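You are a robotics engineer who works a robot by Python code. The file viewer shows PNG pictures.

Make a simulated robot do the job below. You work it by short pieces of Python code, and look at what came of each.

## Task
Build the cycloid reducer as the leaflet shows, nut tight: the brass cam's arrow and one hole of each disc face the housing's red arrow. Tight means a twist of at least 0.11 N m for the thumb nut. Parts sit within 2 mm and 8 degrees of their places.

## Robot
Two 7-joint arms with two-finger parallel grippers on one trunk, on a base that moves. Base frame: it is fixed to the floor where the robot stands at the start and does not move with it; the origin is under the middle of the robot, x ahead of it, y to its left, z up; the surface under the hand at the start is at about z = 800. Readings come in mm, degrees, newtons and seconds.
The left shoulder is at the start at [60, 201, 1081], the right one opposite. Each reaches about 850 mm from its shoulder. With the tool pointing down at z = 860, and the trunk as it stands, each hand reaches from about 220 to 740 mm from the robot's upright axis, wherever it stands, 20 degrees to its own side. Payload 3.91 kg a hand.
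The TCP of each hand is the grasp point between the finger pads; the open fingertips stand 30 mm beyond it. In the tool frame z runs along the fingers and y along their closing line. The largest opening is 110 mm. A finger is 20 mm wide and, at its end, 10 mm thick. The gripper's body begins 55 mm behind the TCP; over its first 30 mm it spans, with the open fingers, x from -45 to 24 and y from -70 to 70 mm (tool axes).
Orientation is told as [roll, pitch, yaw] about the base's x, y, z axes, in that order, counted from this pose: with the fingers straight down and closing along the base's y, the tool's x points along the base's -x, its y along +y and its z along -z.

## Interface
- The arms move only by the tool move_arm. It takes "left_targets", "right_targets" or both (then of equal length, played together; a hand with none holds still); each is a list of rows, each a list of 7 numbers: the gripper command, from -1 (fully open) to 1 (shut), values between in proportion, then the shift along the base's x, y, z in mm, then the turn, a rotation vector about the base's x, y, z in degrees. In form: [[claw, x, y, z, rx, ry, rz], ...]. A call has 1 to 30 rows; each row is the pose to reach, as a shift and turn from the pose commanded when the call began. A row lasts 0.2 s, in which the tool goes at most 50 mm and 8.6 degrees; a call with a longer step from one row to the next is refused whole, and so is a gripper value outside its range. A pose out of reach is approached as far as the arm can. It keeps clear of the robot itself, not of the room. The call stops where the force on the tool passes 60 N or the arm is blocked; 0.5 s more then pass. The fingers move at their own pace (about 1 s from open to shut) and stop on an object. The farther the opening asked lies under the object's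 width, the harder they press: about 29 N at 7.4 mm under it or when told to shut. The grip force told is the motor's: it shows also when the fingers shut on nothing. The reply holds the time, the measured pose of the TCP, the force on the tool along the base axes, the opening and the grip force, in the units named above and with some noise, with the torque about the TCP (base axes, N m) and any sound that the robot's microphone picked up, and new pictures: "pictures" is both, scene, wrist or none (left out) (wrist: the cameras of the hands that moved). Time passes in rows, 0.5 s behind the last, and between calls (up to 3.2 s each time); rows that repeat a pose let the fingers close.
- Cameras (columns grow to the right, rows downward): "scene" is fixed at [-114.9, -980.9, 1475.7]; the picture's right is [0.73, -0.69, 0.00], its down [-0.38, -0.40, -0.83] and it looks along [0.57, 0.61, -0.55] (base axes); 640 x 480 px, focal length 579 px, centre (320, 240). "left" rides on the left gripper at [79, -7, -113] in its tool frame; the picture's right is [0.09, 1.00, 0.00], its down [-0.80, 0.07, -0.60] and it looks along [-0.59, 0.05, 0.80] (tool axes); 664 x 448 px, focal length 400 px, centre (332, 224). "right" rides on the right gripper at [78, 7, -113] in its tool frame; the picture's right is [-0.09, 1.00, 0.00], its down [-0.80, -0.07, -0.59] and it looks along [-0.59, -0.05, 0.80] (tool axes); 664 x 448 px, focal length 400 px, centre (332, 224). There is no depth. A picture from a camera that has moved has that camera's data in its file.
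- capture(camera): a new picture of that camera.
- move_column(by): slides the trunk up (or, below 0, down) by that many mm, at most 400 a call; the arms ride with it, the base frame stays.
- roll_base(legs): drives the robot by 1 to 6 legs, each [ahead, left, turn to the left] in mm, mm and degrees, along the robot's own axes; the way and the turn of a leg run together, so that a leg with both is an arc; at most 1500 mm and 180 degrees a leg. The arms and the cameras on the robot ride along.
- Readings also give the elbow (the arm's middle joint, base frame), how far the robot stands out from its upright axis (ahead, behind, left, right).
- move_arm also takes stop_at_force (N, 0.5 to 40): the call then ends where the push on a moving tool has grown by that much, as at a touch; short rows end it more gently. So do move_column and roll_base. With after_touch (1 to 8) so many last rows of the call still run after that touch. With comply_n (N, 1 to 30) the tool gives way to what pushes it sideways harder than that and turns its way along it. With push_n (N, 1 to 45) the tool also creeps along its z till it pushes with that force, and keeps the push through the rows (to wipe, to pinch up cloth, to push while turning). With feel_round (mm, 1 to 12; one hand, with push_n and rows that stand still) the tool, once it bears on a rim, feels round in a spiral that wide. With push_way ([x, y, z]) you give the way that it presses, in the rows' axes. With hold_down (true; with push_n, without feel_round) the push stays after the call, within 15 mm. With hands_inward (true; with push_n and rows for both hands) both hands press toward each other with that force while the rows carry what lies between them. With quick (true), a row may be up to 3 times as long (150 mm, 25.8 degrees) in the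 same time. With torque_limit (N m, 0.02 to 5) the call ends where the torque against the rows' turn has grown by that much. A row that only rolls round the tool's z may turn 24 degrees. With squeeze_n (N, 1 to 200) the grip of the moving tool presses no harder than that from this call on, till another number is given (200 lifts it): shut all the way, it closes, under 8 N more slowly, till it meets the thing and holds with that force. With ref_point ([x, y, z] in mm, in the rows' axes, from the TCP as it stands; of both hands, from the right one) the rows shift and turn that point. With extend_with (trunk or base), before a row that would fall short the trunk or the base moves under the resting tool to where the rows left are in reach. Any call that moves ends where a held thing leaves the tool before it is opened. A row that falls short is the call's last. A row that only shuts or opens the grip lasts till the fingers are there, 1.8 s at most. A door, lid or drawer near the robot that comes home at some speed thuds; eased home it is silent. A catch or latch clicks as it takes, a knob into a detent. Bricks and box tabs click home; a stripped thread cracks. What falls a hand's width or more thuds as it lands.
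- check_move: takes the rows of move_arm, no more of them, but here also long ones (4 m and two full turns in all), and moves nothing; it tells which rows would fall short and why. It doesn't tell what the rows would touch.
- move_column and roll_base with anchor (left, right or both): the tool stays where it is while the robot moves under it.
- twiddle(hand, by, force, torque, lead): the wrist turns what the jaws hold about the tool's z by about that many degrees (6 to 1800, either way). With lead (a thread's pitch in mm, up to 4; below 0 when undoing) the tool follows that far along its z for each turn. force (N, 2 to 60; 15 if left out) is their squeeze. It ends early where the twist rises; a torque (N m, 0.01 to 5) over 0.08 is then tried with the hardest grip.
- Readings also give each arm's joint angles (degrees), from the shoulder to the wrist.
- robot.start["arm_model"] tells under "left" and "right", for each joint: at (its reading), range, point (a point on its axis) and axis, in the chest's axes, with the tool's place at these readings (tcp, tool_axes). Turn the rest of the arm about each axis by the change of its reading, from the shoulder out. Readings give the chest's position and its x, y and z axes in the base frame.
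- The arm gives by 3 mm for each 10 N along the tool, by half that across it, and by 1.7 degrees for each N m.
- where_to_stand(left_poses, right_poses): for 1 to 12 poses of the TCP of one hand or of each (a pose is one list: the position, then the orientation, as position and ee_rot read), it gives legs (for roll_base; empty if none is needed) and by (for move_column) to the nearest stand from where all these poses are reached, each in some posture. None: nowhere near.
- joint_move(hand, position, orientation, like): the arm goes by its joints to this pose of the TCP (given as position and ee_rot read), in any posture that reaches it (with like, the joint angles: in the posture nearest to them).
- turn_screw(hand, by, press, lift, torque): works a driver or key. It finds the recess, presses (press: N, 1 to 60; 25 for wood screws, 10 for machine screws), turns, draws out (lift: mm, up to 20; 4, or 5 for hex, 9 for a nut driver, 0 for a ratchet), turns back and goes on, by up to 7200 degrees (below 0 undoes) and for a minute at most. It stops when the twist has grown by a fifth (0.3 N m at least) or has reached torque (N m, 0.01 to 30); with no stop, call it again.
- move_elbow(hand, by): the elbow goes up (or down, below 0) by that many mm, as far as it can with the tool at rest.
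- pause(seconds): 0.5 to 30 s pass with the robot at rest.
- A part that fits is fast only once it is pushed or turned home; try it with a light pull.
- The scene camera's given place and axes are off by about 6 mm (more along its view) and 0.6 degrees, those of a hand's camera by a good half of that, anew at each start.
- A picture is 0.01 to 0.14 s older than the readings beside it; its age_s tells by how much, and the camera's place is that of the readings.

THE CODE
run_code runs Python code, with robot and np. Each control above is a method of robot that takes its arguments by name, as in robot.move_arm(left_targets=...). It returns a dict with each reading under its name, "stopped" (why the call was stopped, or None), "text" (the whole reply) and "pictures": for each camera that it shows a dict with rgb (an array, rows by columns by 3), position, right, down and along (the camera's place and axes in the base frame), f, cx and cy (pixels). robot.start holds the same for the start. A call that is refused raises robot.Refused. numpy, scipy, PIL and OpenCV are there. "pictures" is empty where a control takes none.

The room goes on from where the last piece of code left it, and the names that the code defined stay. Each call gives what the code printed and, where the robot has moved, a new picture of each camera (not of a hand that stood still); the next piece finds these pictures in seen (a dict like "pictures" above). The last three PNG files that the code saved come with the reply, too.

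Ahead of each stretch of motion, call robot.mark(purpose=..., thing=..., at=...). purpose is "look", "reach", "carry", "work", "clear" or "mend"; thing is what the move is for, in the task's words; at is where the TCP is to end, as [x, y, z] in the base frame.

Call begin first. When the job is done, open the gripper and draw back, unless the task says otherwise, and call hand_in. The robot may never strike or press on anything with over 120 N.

Request:
begin()

```text
The code runs in /workdir/runs/start0.
t: 0.0
left_position: [478.3, 136.8, 1079.5]
left_ee_rot: [-0.1, 0.0, 0.0]
left_wrist_force: [0.0, -0.5, -0.1]
left_wrist_torque: [-0.02, 0.01, 0.0]
left_opening: 109.9
left_gripper_force: 0.0
left_joint angles: [-20.3, 27.1, -4.3, 87.7, -18.2, 72.0, 23.0]
left_elbow: [202.0, 253.1, 1383.2]
right_position: [363.4, -255.5, 1165.1]
right_ee_rot: [-0.1, -0.1, -0.1]
right_wrist_force: [0.0, -0.2, -0.5]
right_wrist_torque: [-0.02, -0.02, 0.02]
right_opening: 109.9
right_gripper_force: 0.1
right_joint angles: [7.5, -0.3, 16.5, 99.1, -19.8, 84.6, 11.5]
right_elbow: [56.9, -316.5, 1397.1]
trunk travel left (down, up): [-525.0, 65.0]
robot x, y, heading: [-3.6, -1.3, -0.2]
stands out: [528.0, 287.0, 322.0, 384.0]
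chest position: [1.1, 0.0, 1080.7]
chest axes: [[1.0, 0.0, -0.0015], [0.0, 1.0, 0.0003], [0.0015, -0.0003, 1.0]]
at 0 s; pictures: scene, right, left
```

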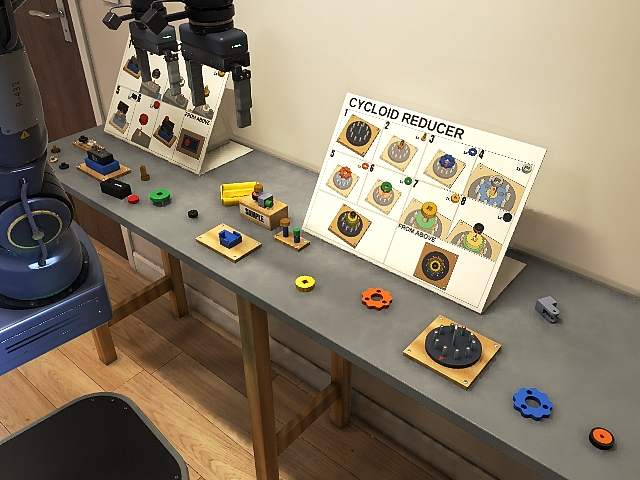

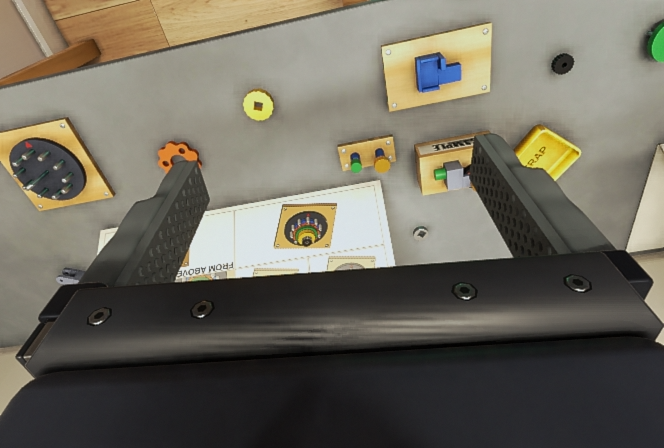

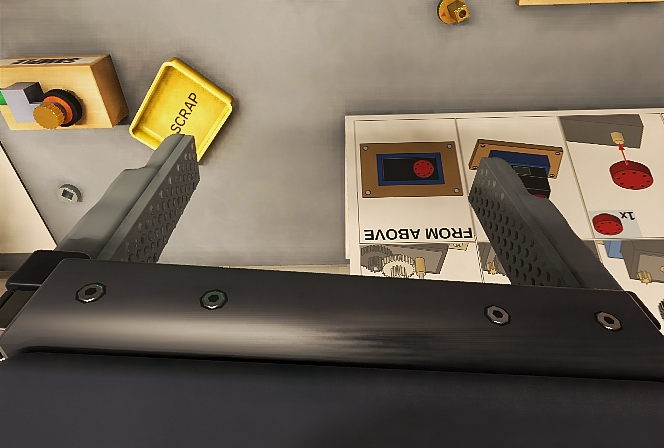

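```python
from PIL import Image
import cv2, os
print(os.getcwd())
print(robot.start.keys())
P=robot.start['pictures']
for k,v in P.items():
    print(k,{a:(b if a!='rgb' else b.shape) for a,b in v.items()})
def crop(img,box,s,name):
    im=Image.fromarray(img).crop(box)
    im=im.resize((im.width*s,im.height*s),Image.LANCZOS); im.save(name)
crop(P['scene']['rgb'],(295,85,555,320),5,'leaf.png')
crop(P['scene']['rgb'],(40,120,330,310),4,'left.png')
crop(P['scene']['rgb'],(280,260,640,480),4,'right.png')
print(robot.start['arm_model'])
```

```text
/workdir/runs/start0
dict_keys(['stopped', 'text', 't', 'left_position', 'left_ee_rot', 'left_wrist_force', 'left_wrist_torque', 'left_opening', 'left_gripper_force', 'left_joint angles', 'left_elbow', 'right_position', 'right_ee_rot', 'right_wrist_force', 'right_wrist_torque', 'right_opening', 'right_gripper_force', 'right_joint angles', 'right_elbow', 'trunk travel left (down, up)', 'robot x, y, heading', 'stands out', 'chest position', 'chest axes', 'pictures', 'arm_model'])
scene {'position': array([-114.9, -980.9, 1475.7]), 'right': array([ 0.7279, -0.6857,  0.    ]), 'down': array([-0.3792, -0.4025, -0.8332]), 'along': array([ 0.5713,  0.6064, -0.553 ]), 'f': 579.4, 'cx': 320.0, 'cy': 240.0, 'age_s': 0.084, 'rgb': (480, 640, 3)}
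right {'position': array([ 286.5, -249.7, 1276.5]), 'right': array([9.010e-02, 9.959e-01, 1.000e-04]), 'down': array([ 0.8   , -0.0725,  0.5956]), 'along': array([ 0.5932, -0.0536, -0.8033]), 'f': 399.5, 'cx': 332.0, 'cy': 224.0, 'age_s': 0.032, 'rgb': (448, 664, 3)}
left {'position': array([ 401.7,  131.2, 1192. ]), 'right': array([-8.970e-02,  9.959e-01,  2.000e-04]), 'down': array([0.801 , 0.072 , 0.5943]), 'along': array([ 0.5919,  0.0534, -0.8043]), 'f': 399.5, 'cx': 332.0, 'cy': 224.0, 'age_s': 0.024, 'rgb': (448, 664, 3)}
{'left': {'at': [-20.31, 27.06, -4.32, 87.7, -18.17, 71.99, 23.04], 'range': [[-129.0, 129.0], [-84.0, 118.0], [-147.0, 147.0], [2.0, 152.0], [-164.0, 164.0], [-115.0, 115.0], [-172.0, 172.0]], 'point': [[58.6, 146.5, -150.9], [58.4, 201.7, 0.2], [101.5, 217.7, 90.6], [202.1, 254.9, 301.5], [289.6, 217.7, 270.8], [475.4, 138.7, 205.6], [475.5, 138.7, 135.6]], 'axis': [[-0.0014, 0.3432, 0.9393], [0.3477, 0.8808, -0.3213], [-0.4253, -0.1573, -0.8913], [0.2837, 0.912, -0.2963], [-0.8758, 0.3723, 0.3072], [0.3914, 0.9202, 0.0005], [-0.0022, 0.0003, 1.0]], 'slides': [False, False, False, False, False, False, False], 'tcp': [475.8, 138.7, 0.6], 'tool_axes': [[-1.0, 0.0, -0.0022], [0.0, 1.0, -0.0003], [0.0022, -0.0003, -1.0]]}, 'right': {'at': [7.52, -0.3, 16.48, 99.11, -19.84, 84.63, 11.55], 'range': [[-129.0, 129.0], [-84.0, 118.0], [-147.0, 147.0], [2.0, 152.0], [-164.0, 164.0], [-115.0, 115.0], [-172.0, 172.0]], 'point': [[58.6, -145.9, -150.8], [58.4, -201.1, 0.4], [57.7, -235.7, 95.7], [56.1, -316.6, 318.0], [153.6, -297.0, 309.0], [360.7, -255.2, 290.0], [361.0, -255.2, 220.0]], 'axis': [[0.0014, 0.3426, -0.9395], [0.1303, 0.9314, 0.3399], [-0.0067, -0.3419, 0.9397], [-0.1563, 0.9285, 0.3368], [0.9763, 0.1969, -0.0899], [-0.1978, 0.9802, -0.0013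], [0.0039, -0.0005, -1.0]], 'slides': [False, False, False, False, False, False, False], 'tcp': [361.5, -255.3, 84.9], 'tool_axes': [[-1.0, 0.0024, -0.0039], [0.0024, 1.0, -0.0005], [0.0039, -0.0005, -1.0]]}}
at 0 s; pictures: leaf.png, left.png, right.png
```

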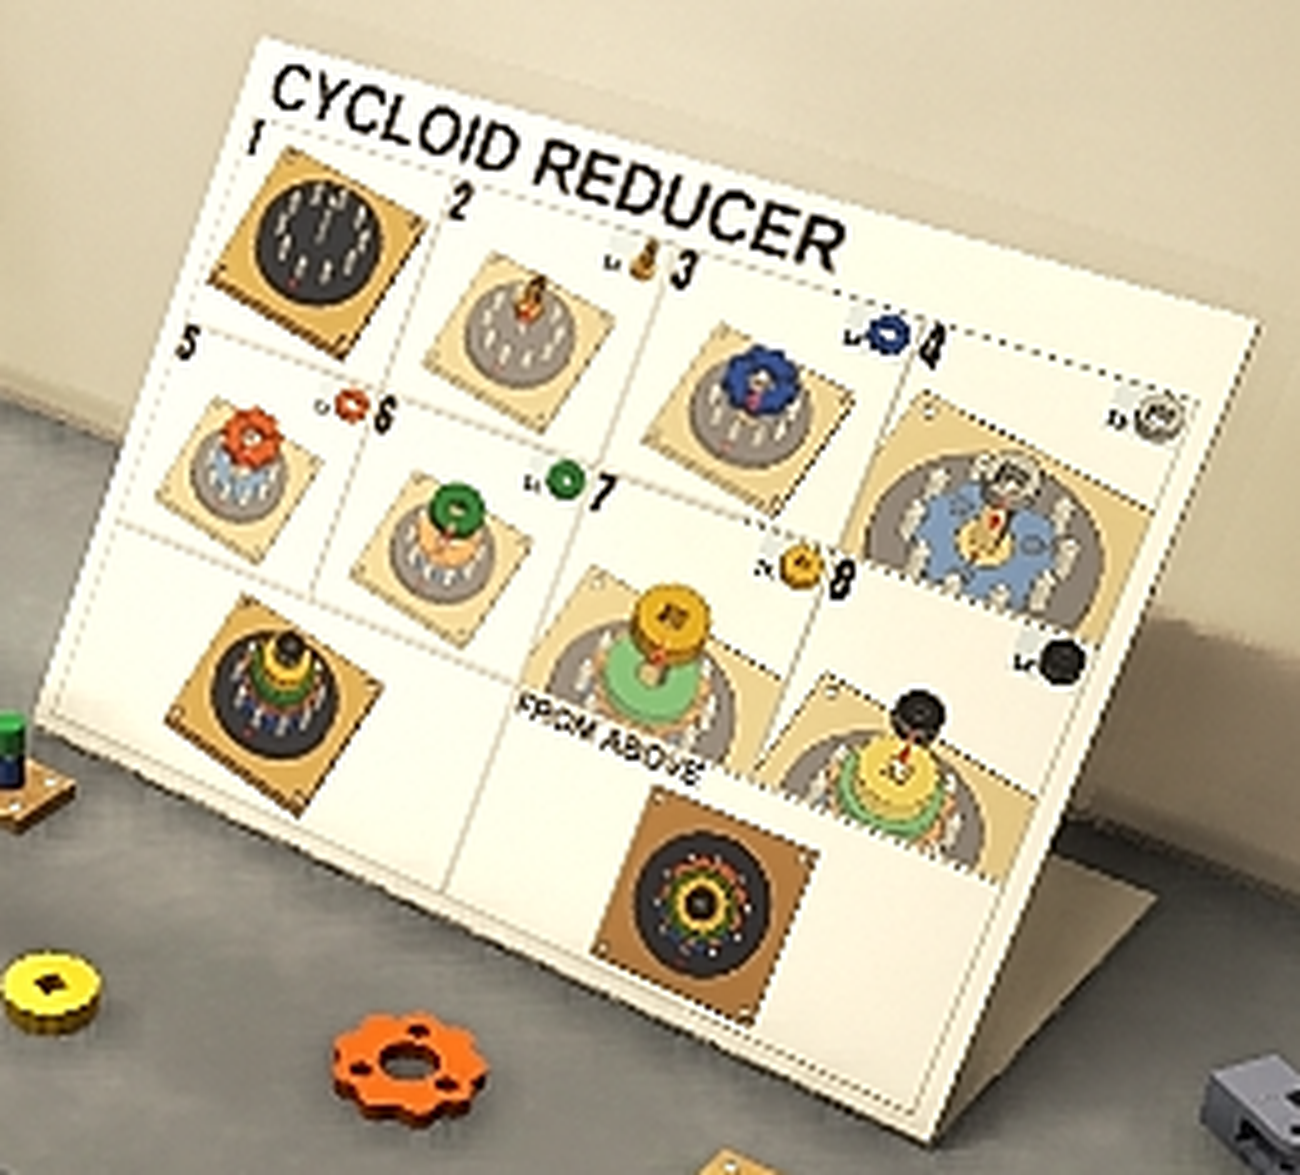

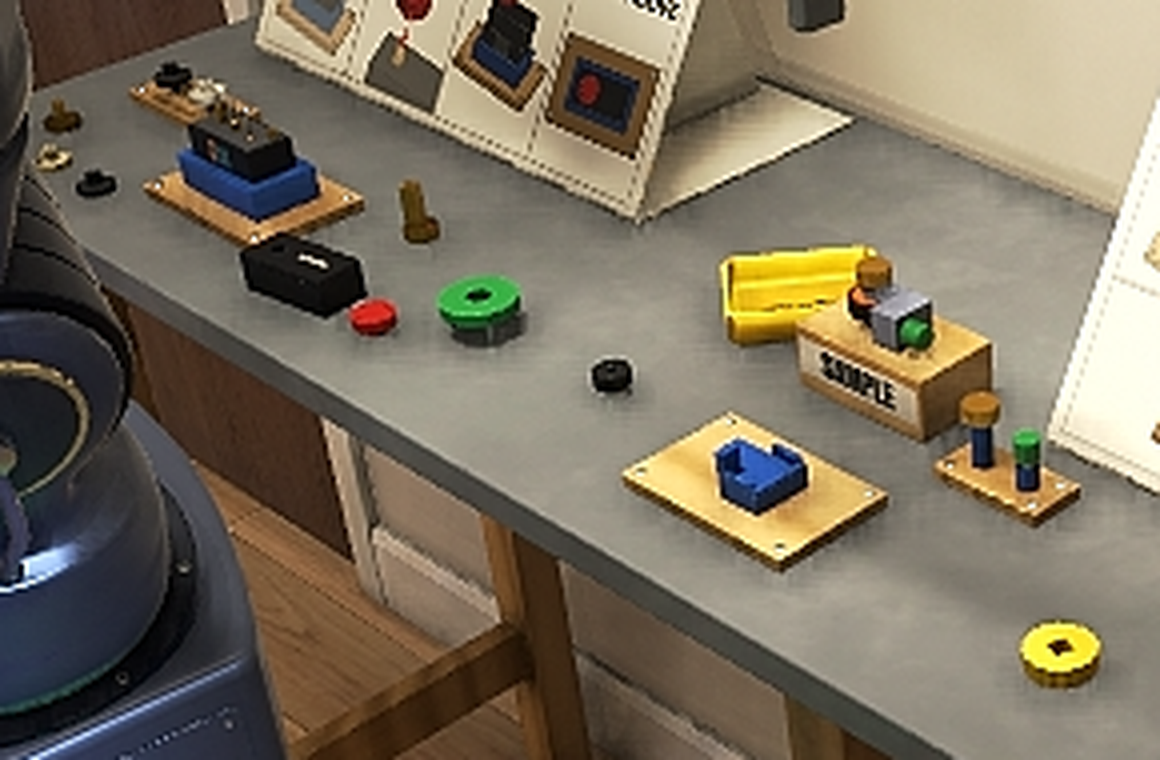

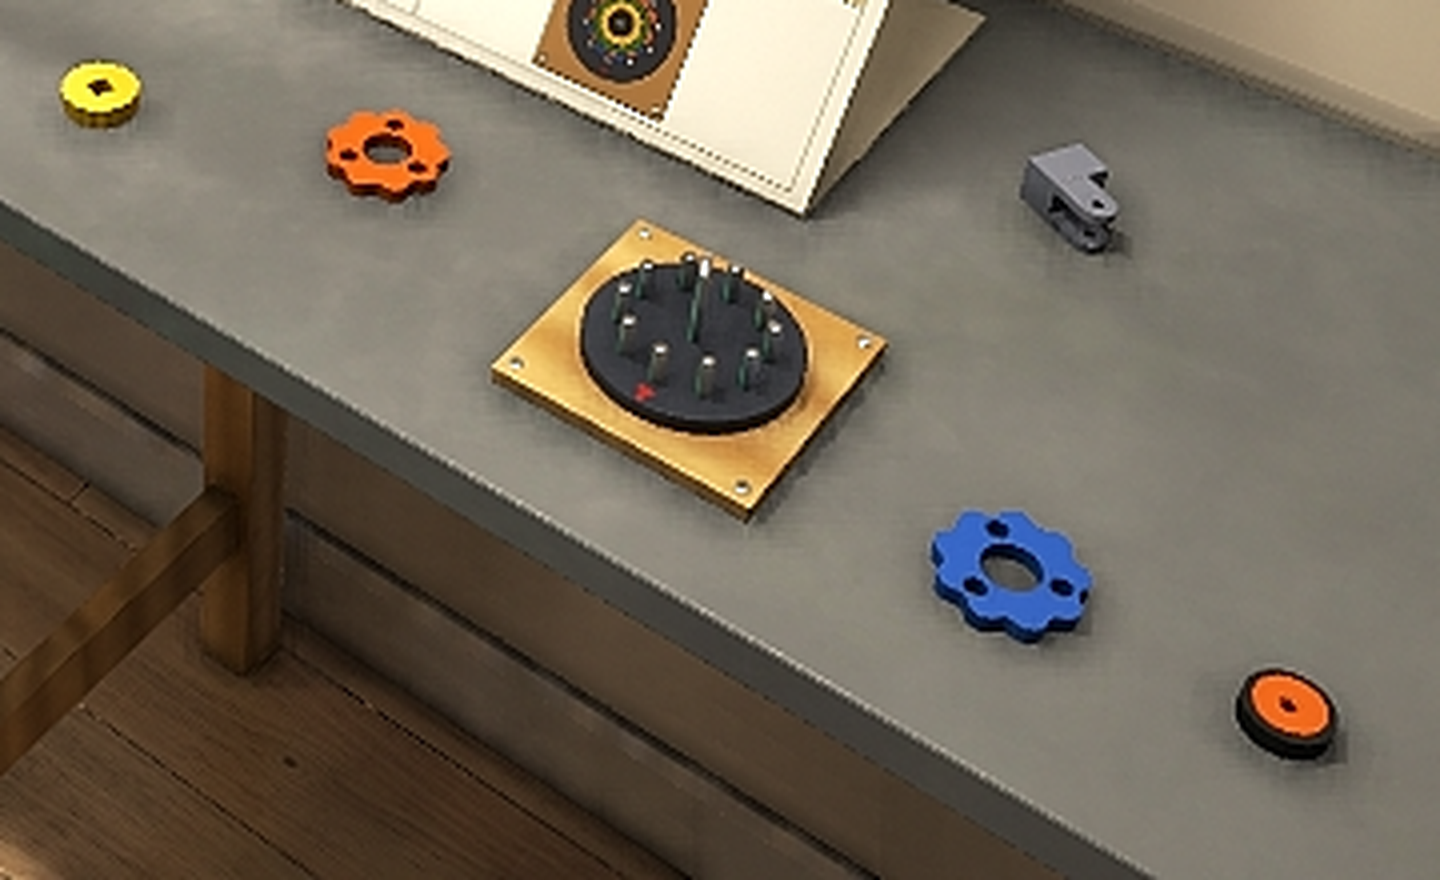

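```python
def ray(c,u,v):
    d=np.array(c['along'])+np.array(c['right'])*(u-c['cx'])/c['f']+np.array(c['down'])*(v-c['cy'])/c['f']
    return np.array(c['position'],float),d/np.linalg.norm(d)
def onz(c,u,v,z):
    o,d=ray(c,u,v); return o+d*(z-o[2])/d[2]
def proj(c,p):
    q=np.array(p,float)-np.array(c['position']); 
    z=q@np.array(c['along'])
    return np.array([c['cx']+c['f']*(q@np.array(c['right']))/z, c['cy']+c['f']*(q@np.array(c['down']))/z])
def tri(obs):
    A=np.zeros((3,3));b=np.zeros(3)
    for c,u,v in obs:
        o,d=ray(c,u,v);M=np.eye(3)-np.outer(d,d);A+=M;b+=M@o
    p=np.linalg.solve(A,b)
    return p,[np.round(proj(c,p)-[u,v],1) for c,u,v in obs]
np.set_printoptions(precision=1,suppress=True)
S,R0,L0=P['scene'],P['right'],P['left']
for n,(u,v) in dict(housing=(453,344),cam=(145,178),blue=(532,402),orange=(376,297),green=(160,194),yellow=(305,281),nut=(193,212),leafBL=(303,229),leafBR=(481,312),leafTR=(547,150),leafTL=(347,93)).items():
    print(n,onz(S,u,v,808))
print(tri([(S,305,281.5),(R0,258,105)]))
print(tri([(S,193,212.5),(R0,563,63)]))
print(tri([(R0,420,233),(L0,68,193)]))
print(onz(L0,452,12,805))
crop(R0['rgb'],(0,0,332,280),4,'r1.png')
crop(R0['rgb'],(332,0,664,280),4,'r2.png')
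crop(L0['rgb'],(400,0,500,50),10,'l1.png')
```

```text
housing [ 522.2 -622.8  808. ]
cam [449.4 252.1 808. ]
blue [ 506.6 -774.5  808. ]
orange [ 520.6 -454.6  808. ]
green [434.2 154.3 808. ]
yellow [ 458.6 -331.   808. ]
nut [445.2  29.8 808. ]
leafBL [ 577.6 -192.7  808. ]
leafBR [ 623.9 -608.8  808. ]
leafTR [1328.1 -349.9  808. ]
leafTL [1256.1  341.5  808. ]
(array([ 442.2, -349.3,  825.7]), [array([-0.1,  0.1]), array([-0. ,  0.2])])
(array([421.1, -16.7, 837.1]), [array([ 0.8, -0.1]), array([ 1.1, -1.5])])
(array([ 671.7, -150.2,  798.1]), [array([-0. ,  1.5]), array([ 0.4, -2. ])])
[450.1 239.9 805. ]
at 0 s; pictures: r1.png, r2.png, l1.png
```

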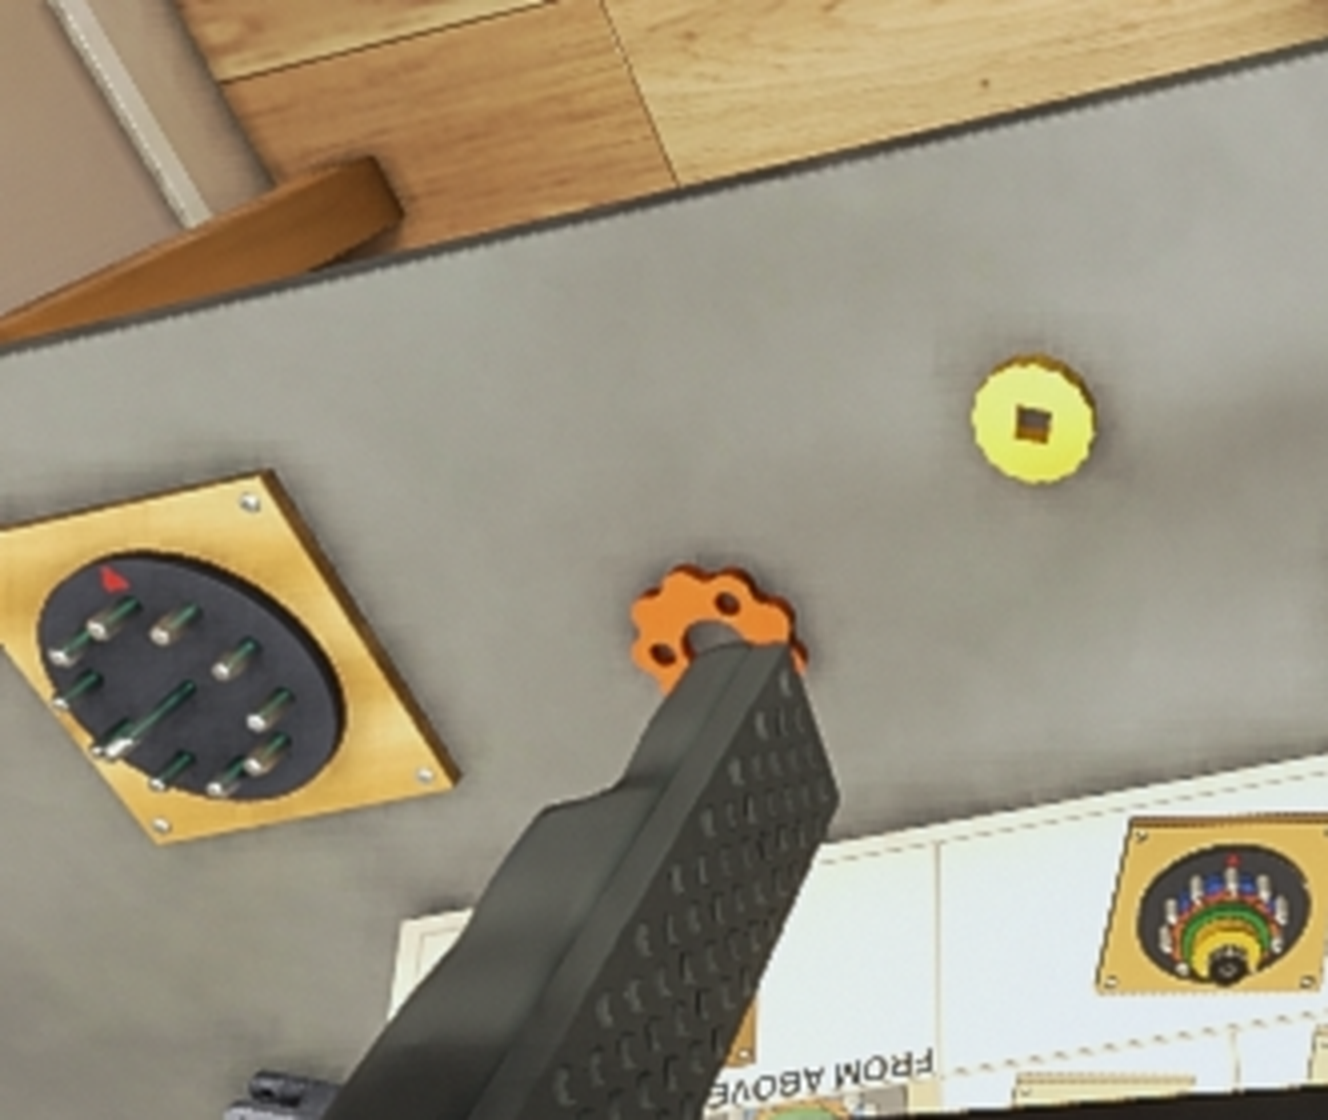

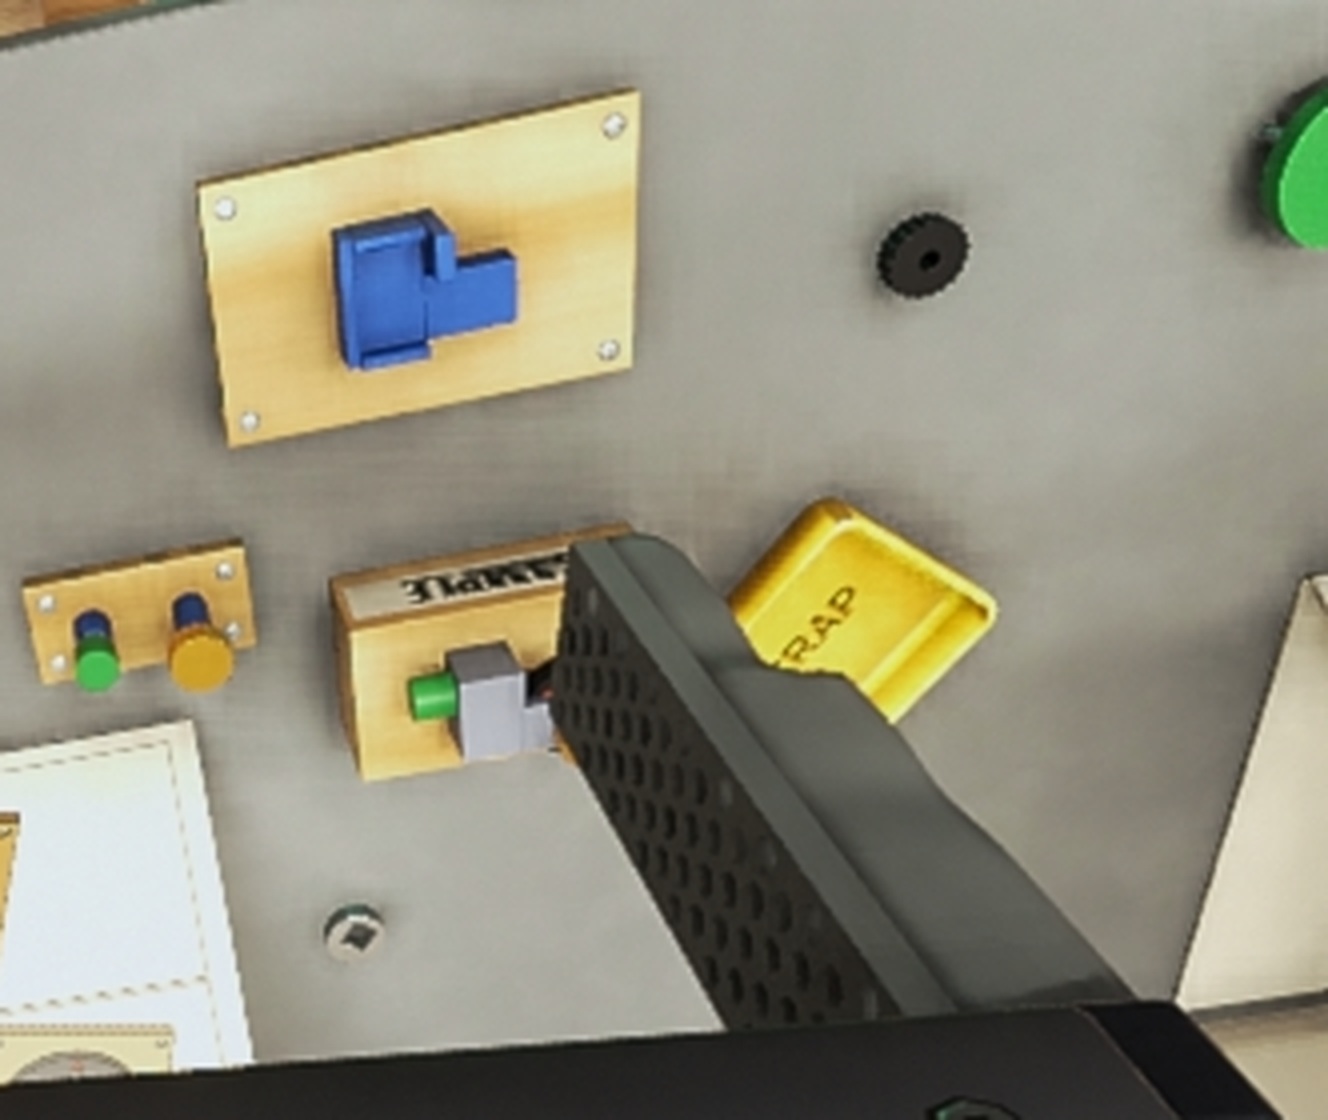

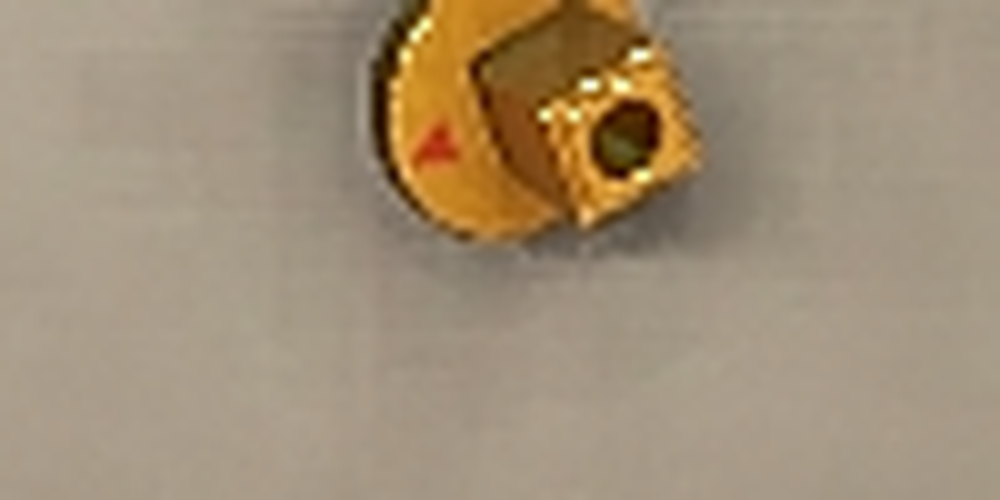

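```python
from PIL import ImageDraw
def avg(cam,n=6):
    cs=[]
    for i in range(n):
        r=robot.capture(camera=cam)
        cs.append(r['pictures'][cam])
    c=dict(cs[-1]); c['rgb']=np.mean([x['rgb'].astype(float) for x in cs],0).round().astype(np.uint8)
    for k in ['position','right','down','along']:
        c[k]=np.mean([x[k] for x in cs],0)
    c['all']=cs
    return c,r
S1,r=avg('scene'); print(r['text'])
R1,r=avg('right'); print(r['text'])
L1,r=avg('left')
np.set_printoptions(precision=4,suppress=True)
for x in R1['all']: print(x['position'],x['along'],x['right'])
print(r.keys())
def zoom(c,box,s,name,step=10,marks=None,gamma=1.0):
    img=c['rgb'] if isinstance(c,dict) else c
    if gamma!=1: img=(255*(img/255.)**gamma).astype(np.uint8)
    im=Image.fromarray(img).crop(box)
    im=im.resize((im.width*s,im.height*s),Image.BICUBIC)
    d=ImageDraw.Draw(im)
    # coordinates: pixel i covers [i,i+1)
    if step:
        for u in range(-(-box[0]//step)*step,box[2],step):
            X=(u-box[0])*s; d.line([(X,0),(X,8)],fill=(255,0,255)); d.text((X+2,8),str(u),fill=(255,0,255))
        for v in range(-(-box[1]//step)*step,box[3],step):
            Y=(v-box[1])*s; d.line([(0,Y),(8,Y)],fill=(255,0,255)); d.text((10,Y-4),str(v),fill=(255,0,255))
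    if marks is not None:
        for (u,v) in marks:
            X=(u-box[0])*s;Y=(v-box[1])*s
            d.ellipse([X-1.5,Y-1.5,X+1.5,Y+1.5],fill=(0,255,255))
    im.save(name)
zoom(S1,(295,85,555,320),5,'leaf.png',step=20)
zoom(L1,(0,40,260,280),5,'l1.png',step=20)
zoom(S1,(120,150,320,290),7,'s2.png',step=20)
```

```text
taken
taken
[ 286.5 -249.7 1276.5] [ 0.5932 -0.0536 -0.8033] [0.0901 0.9959 0.0001]
[ 286.5 -249.7 1276.5] [ 0.5932 -0.0536 -0.8033] [0.0901 0.9959 0.0001]
[ 286.5 -249.7 1276.5] [ 0.5932 -0.0536 -0.8033] [0.0901 0.9959 0.0001]
[ 286.5 -249.7 1276.5] [ 0.5932 -0.0536 -0.8033] [0.0901 0.9959 0.0001]
[ 286.5 -249.7 1276.5] [ 0.5932 -0.0536 -0.8033] [0.0901 0.9959 0.0001]
[ 286.5 -249.7 1276.5] [ 0.5932 -0.0536 -0.8033] [0.0901 0.9959 0.0001]
dict_keys(['stopped', 'text', 'taken', 'pictures'])
at 0 s; pictures: leaf.png, l1.png, s2.png
```

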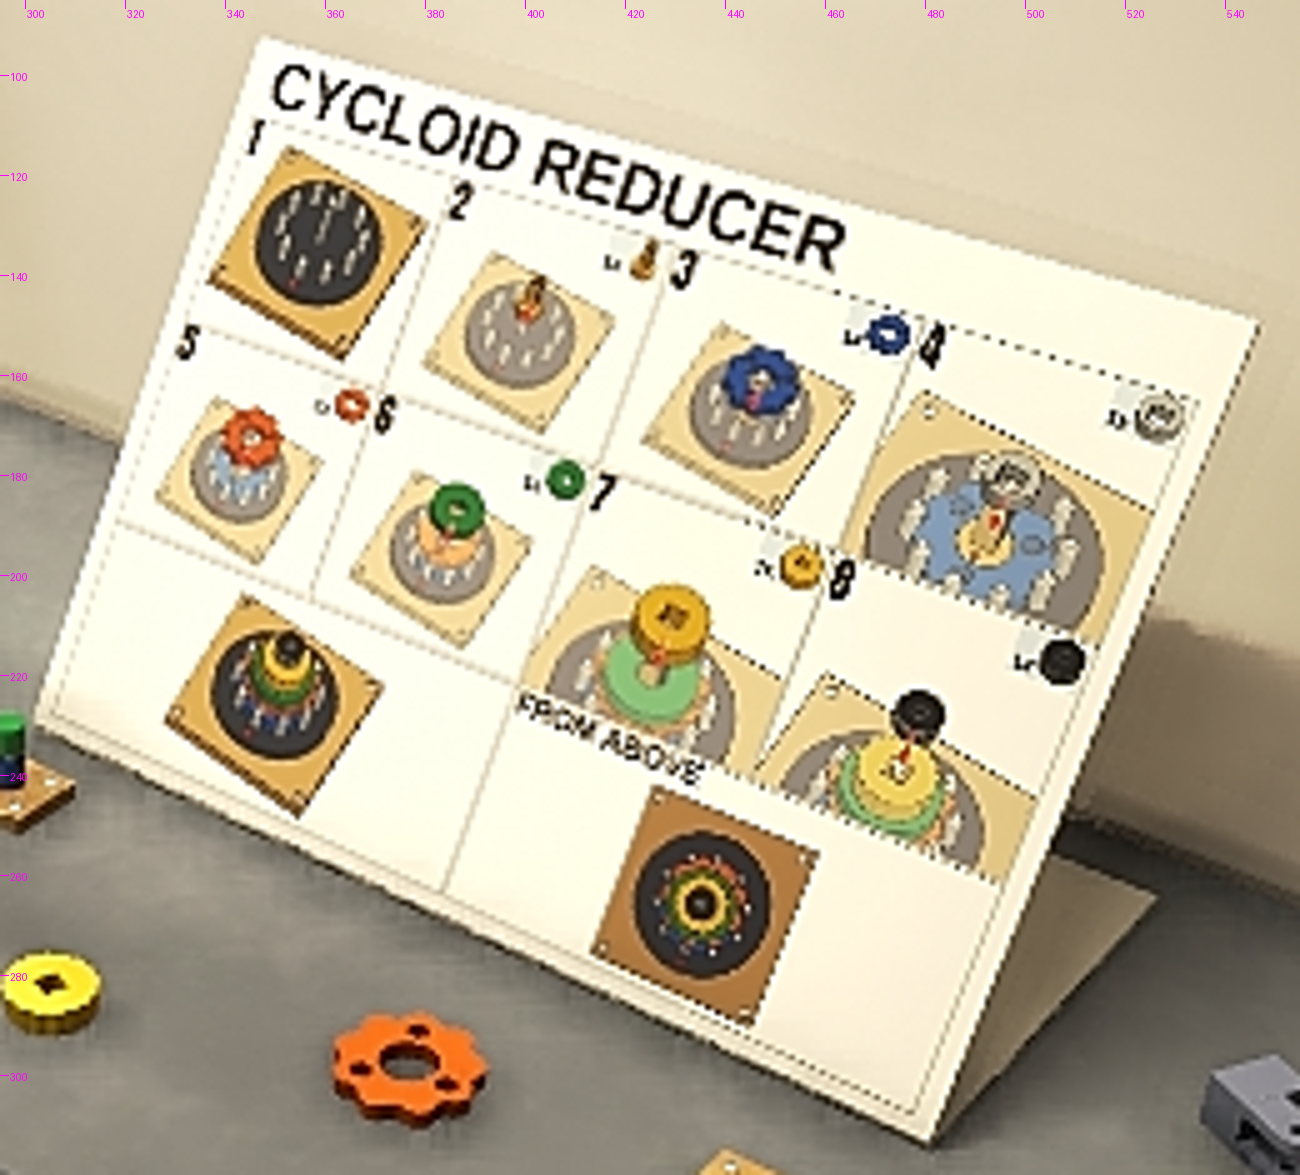

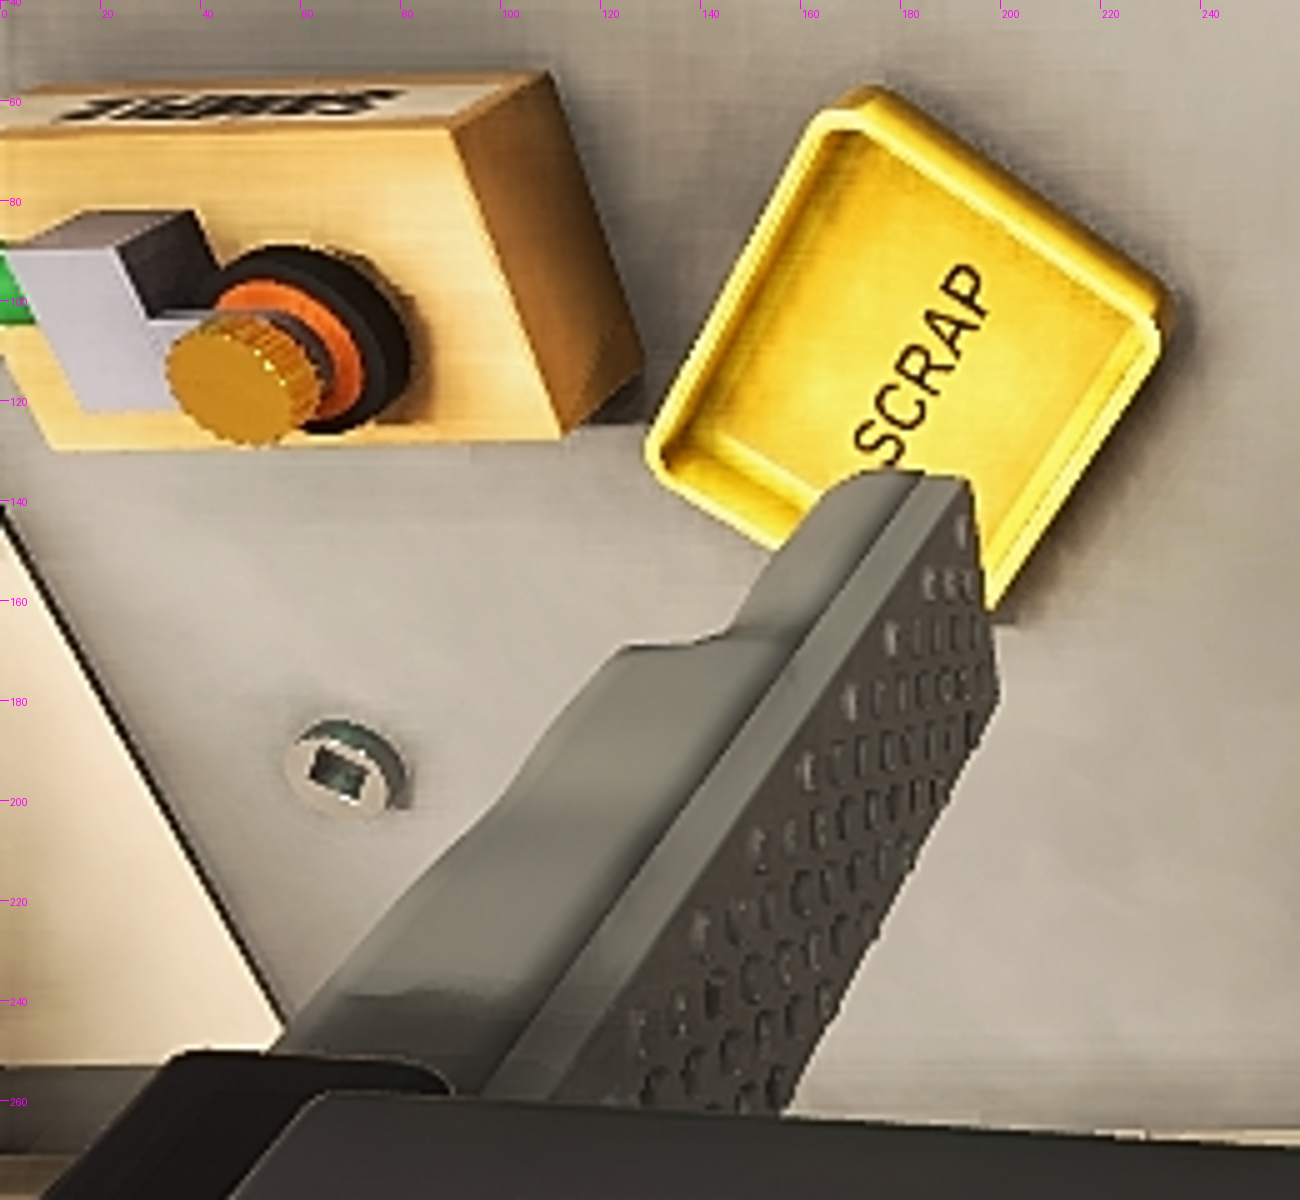

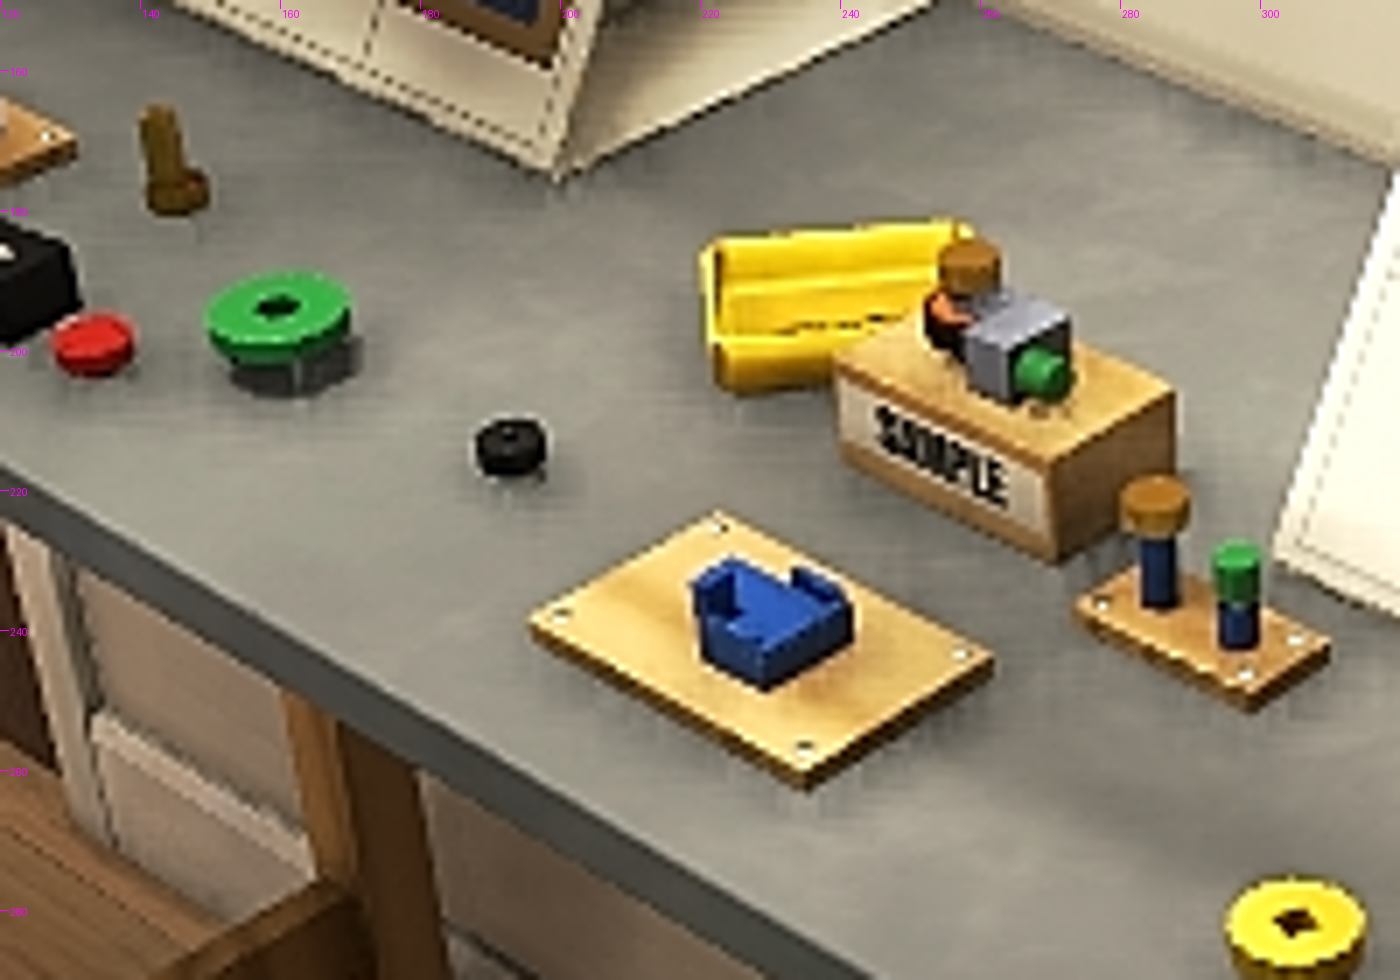

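```python
from scipy.optimize import least_squares
from scipy.spatial.transform import Rotation as Rot
np.set_printoptions(precision=1,suppress=True)
def adj(c,x):
    d=dict(c); Rm=Rot.from_rotvec(np.radians(x[3:6])).as_matrix()
    d['position']=np.array(c['position'])+x[:3]
    for k in ['right','down','along']: d[k]=Rm@np.array(c[k])
    return d
pts={
'j1':([('S',200.3,237.3),('R',485.5,31.3)],806),
'j2':([('S',222.6,225.1),('R',484,87.3)],806),
'j3':([('S',257.4,243.3),('R',394.3,105.3)],806),
'j4':([('S',235.1,256.4),('R',388.3,52)],806),
'h1':([('S',409.3,350.8),('R',62.5,125.3)],806),
'h2':([('S',441,318.5),('R',106.3,193.8)],806),
'h3':([('S',496.3,345.8),('R',40.5,206.3)],806),
'BL':([('S',302.3,229.5),('R',380,180)],None),
'BR':([('S',481.5,313),('R',100.5,229.5)],None),
'box':([('S',239.5,215.5),('L',109.8,54)],800),
'boxt':([('S',239,202),('L',90,66)],None),
'l2':([('S',199.5,175.5),('L',345,115),('R',659,144)],None),
'steel':([('R',420.3,234),('L',67.5,194.5)],None),
'yel':([('S',305,281.5),('R',258.4,106)],None),
'nut':([('S',193,211.7),('R',564.5,64.7)],None),
'cam':([('S',142.7,166),('L',462.5,13.8)],None),
'gpin':([('S',296.6,229.5),('R',356.2,167.2)],None),
'opin':([('S',285,220.3),('R',382.3,165.3)],None),
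'lf1':([('S',351.3,238),('R',306,225)],None),
}
C0={'S':S1,'R':R1,'L':L1}
names=list(pts)
x0=np.concatenate([np.zeros(18)]+[tri([(C0[c],u,v) for c,u,v in pts[n][0]])[0] for n in names])
def res(x):
    C={k:adj(C0[k],x[6*i:6*i+6]) for i,k in enumerate('SRL')}
    r=list(x[:3]/6)+list(x[3:6]/.5)+list(x[6:9]/3)+list(x[9:12]/.3)+list(x[12:15]/3)+list(x[15:18]/.3)
    for i,n in enumerate(names):
        p=x[18+3*i:21+3*i]
        for c,u,v in pts[n][0]: r+=list((proj(C[c],p)-[u,v])/(0.6 if n!='lf1' else 10))
        if pts[n][1]: r.append((p[2]-pts[n][1])/2)
    return np.array(r)
s=least_squares(res,x0,loss='soft_l1')
print(np.round(s.x[:18].reshape(3,6),2))
for i,n in enumerate(names): print(n,s.x[18+3*i:21+3*i])
print(np.round(res(s.x),1))
C={k:adj(C0[k],s.x[6*i:6*i+6]) for i,k in enumerate('SRL')}
SA=C['S']; Sx=s.x[:6].copy()
BL=s.x[18+3*7:21+3*7];BR=s.x[18+3*8:21+3*8]
e=(BR-BL)/np.linalg.norm(BR-BL)
for nm,B,(u,v) in [('TL',BL,(347,92.5)),('TR',BR,(546.5,149.5))]:
    o,d=ray(SA,u,v); t=((B-o)@e)/(d@e); print(nm,o+t*d)
for n,(u,v,z) in dict(housing=(453.5,345,814),blue=(533,402,808),orange=(377,297.5,808),green=(159.7,193.7,825),red=(133,198,810),blk=(116,185,830),e1=(120,216,800),e2=(567,480,800),wall=(640,297,800)).items():
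    print(n,onz(SA,u,v,z))
```

```text
[[ 1.7 -7.2 -1.  -0.4  0.2  0.1]
 [ 0.4  1.6  0.2  0.2 -0.1  0. ]
 [-0.9 -0.3 -1.2  0.1  0.1 -0.4]]
j1 [392.3 -89.3 806. ]
j2 [453.3 -82.8 806.3]
j3 [ 465.5 -187.4  805.9]
j4 [ 404.  -194.3  806.2]
h1 [ 453.7 -596.7  805.9]
h2 [ 554.4 -584.6  806.4]
h3 [ 566.2 -686.3  806.2]
BL [ 571.  -206.1  801.1]
BR [ 617.6 -622.9  803.6]
box [510.3 -65.8 799.6]
boxt [511.7 -67.4 834.5]
l2 [551.1 157.1 798.6]
steel [ 667.1 -147.8  805.5]
yel [ 450.7 -349.9  807.8]
nut [434.5   2.8 809.9]
cam [446.9 241.1 830. ]
gpin [ 528.7 -238.2  835.7]
opin [ 524.3 -206.7  844.8]
lf1 [ 620.8 -313.2  817. ]
[ 0.3 -1.2 -0.2 -0.8  0.4  0.1  0.1  0.5  0.1  0.5 -0.4  0.1 -0.3 -0.1
 -0.4  0.2  0.2 -1.4  0.1  0.   0.  -0.   0.   0.1  0.1  0.1 -0.   0.1
  0.  -0.1 -0.  -0.  -0.1 -0.1  0.1  0.   0.1  0.1 -0.1  0.1 -0.   0.1
 -0.   0.5 -0.4  0.1 -0.6  0.2  0.3 -0.3  0.1 -0.4  0.1 -0.5  0.3 -0.1
  0.4 -0.8  1.  -0.1  1.3  0.2 -0.3  0.  -0.1 -0.2  0.7 -0.4  0.1 -0.3
 -0.5  0.2 -0.1  0.3  0.  -0.1  0.  -0.  -0.   0.   0.3 -0.2  0.1 -0.2
 -0.1  0.  -0.   0.  -0.2  0.  -0.   0.   0.2 -0.2  0.  -0.2 -0.2  0.1
 -0.   0.1  0.3 -0.3  0.1 -0.3]
TL [ 715.4 -188.3 1062.9]
TR [ 762.4 -605.1 1063.7]
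housing [ 509.  -641.8  814. ]
blue [ 502.8 -787.8  808. ]
orange [ 513.4 -472.9  808. ]
green [410.4  99.  825. ]
red [367.3 148.1 810. ]
blk [353.6 195.6 830. ]
e1 [314.4 112.  800. ]
e2 [ 426.7 -881.7  800. ]
wall [ 872.1 -792.9  800. ]
at 0 s; pictures: none, as the robot has not moved
```

```python
RD=np.diag([-1.,1,-1])
def Rof(rpy): return Rot.from_euler('xyz',rpy,degrees=True).as_matrix()@RD
def rpyof(R): return Rot.from_matrix(R@RD).as_euler('xyz',degrees=True)
st=robot.start
for h,c in (('right',R1),('left',L1)):
    R=Rof(st[h+'_ee_rot']);p=np.array(st[h+'_position'])
    print(h,R.T@(c['position']-p),np.round(R.T@c['right'],4).tolist(),np.round(R.T@c['down'],4).tolist(),np.round(R.T@c['along'],4).tolist())
    m=[proj(c,p+R@np.array([x,y,z])) for x in(-10,10) for y in (-55,55) for z in (30,20,10,0,-10,-20)]
    zoom(c,(120,110,580,280),3,h+'_f.png',step=20,marks=m,gamma=0.6)
zoom(S1,(100,0,290,140),7,'g.png',gamma=0.5)
```

```text
right [  76.7    5.5 -111.5] [-0.0884, 0.9961, -0.0017] [-0.8012, -0.0721, -0.5941] [-0.5919, -0.0512, 0.8044]
left [  76.6   -5.8 -112.5] [0.0897, 0.9959, -0.0019] [-0.801, 0.071, -0.5944] [-0.5919, 0.0548, 0.8042]
at 0 s; pictures: right_f.png, left_f.png, g.png
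```

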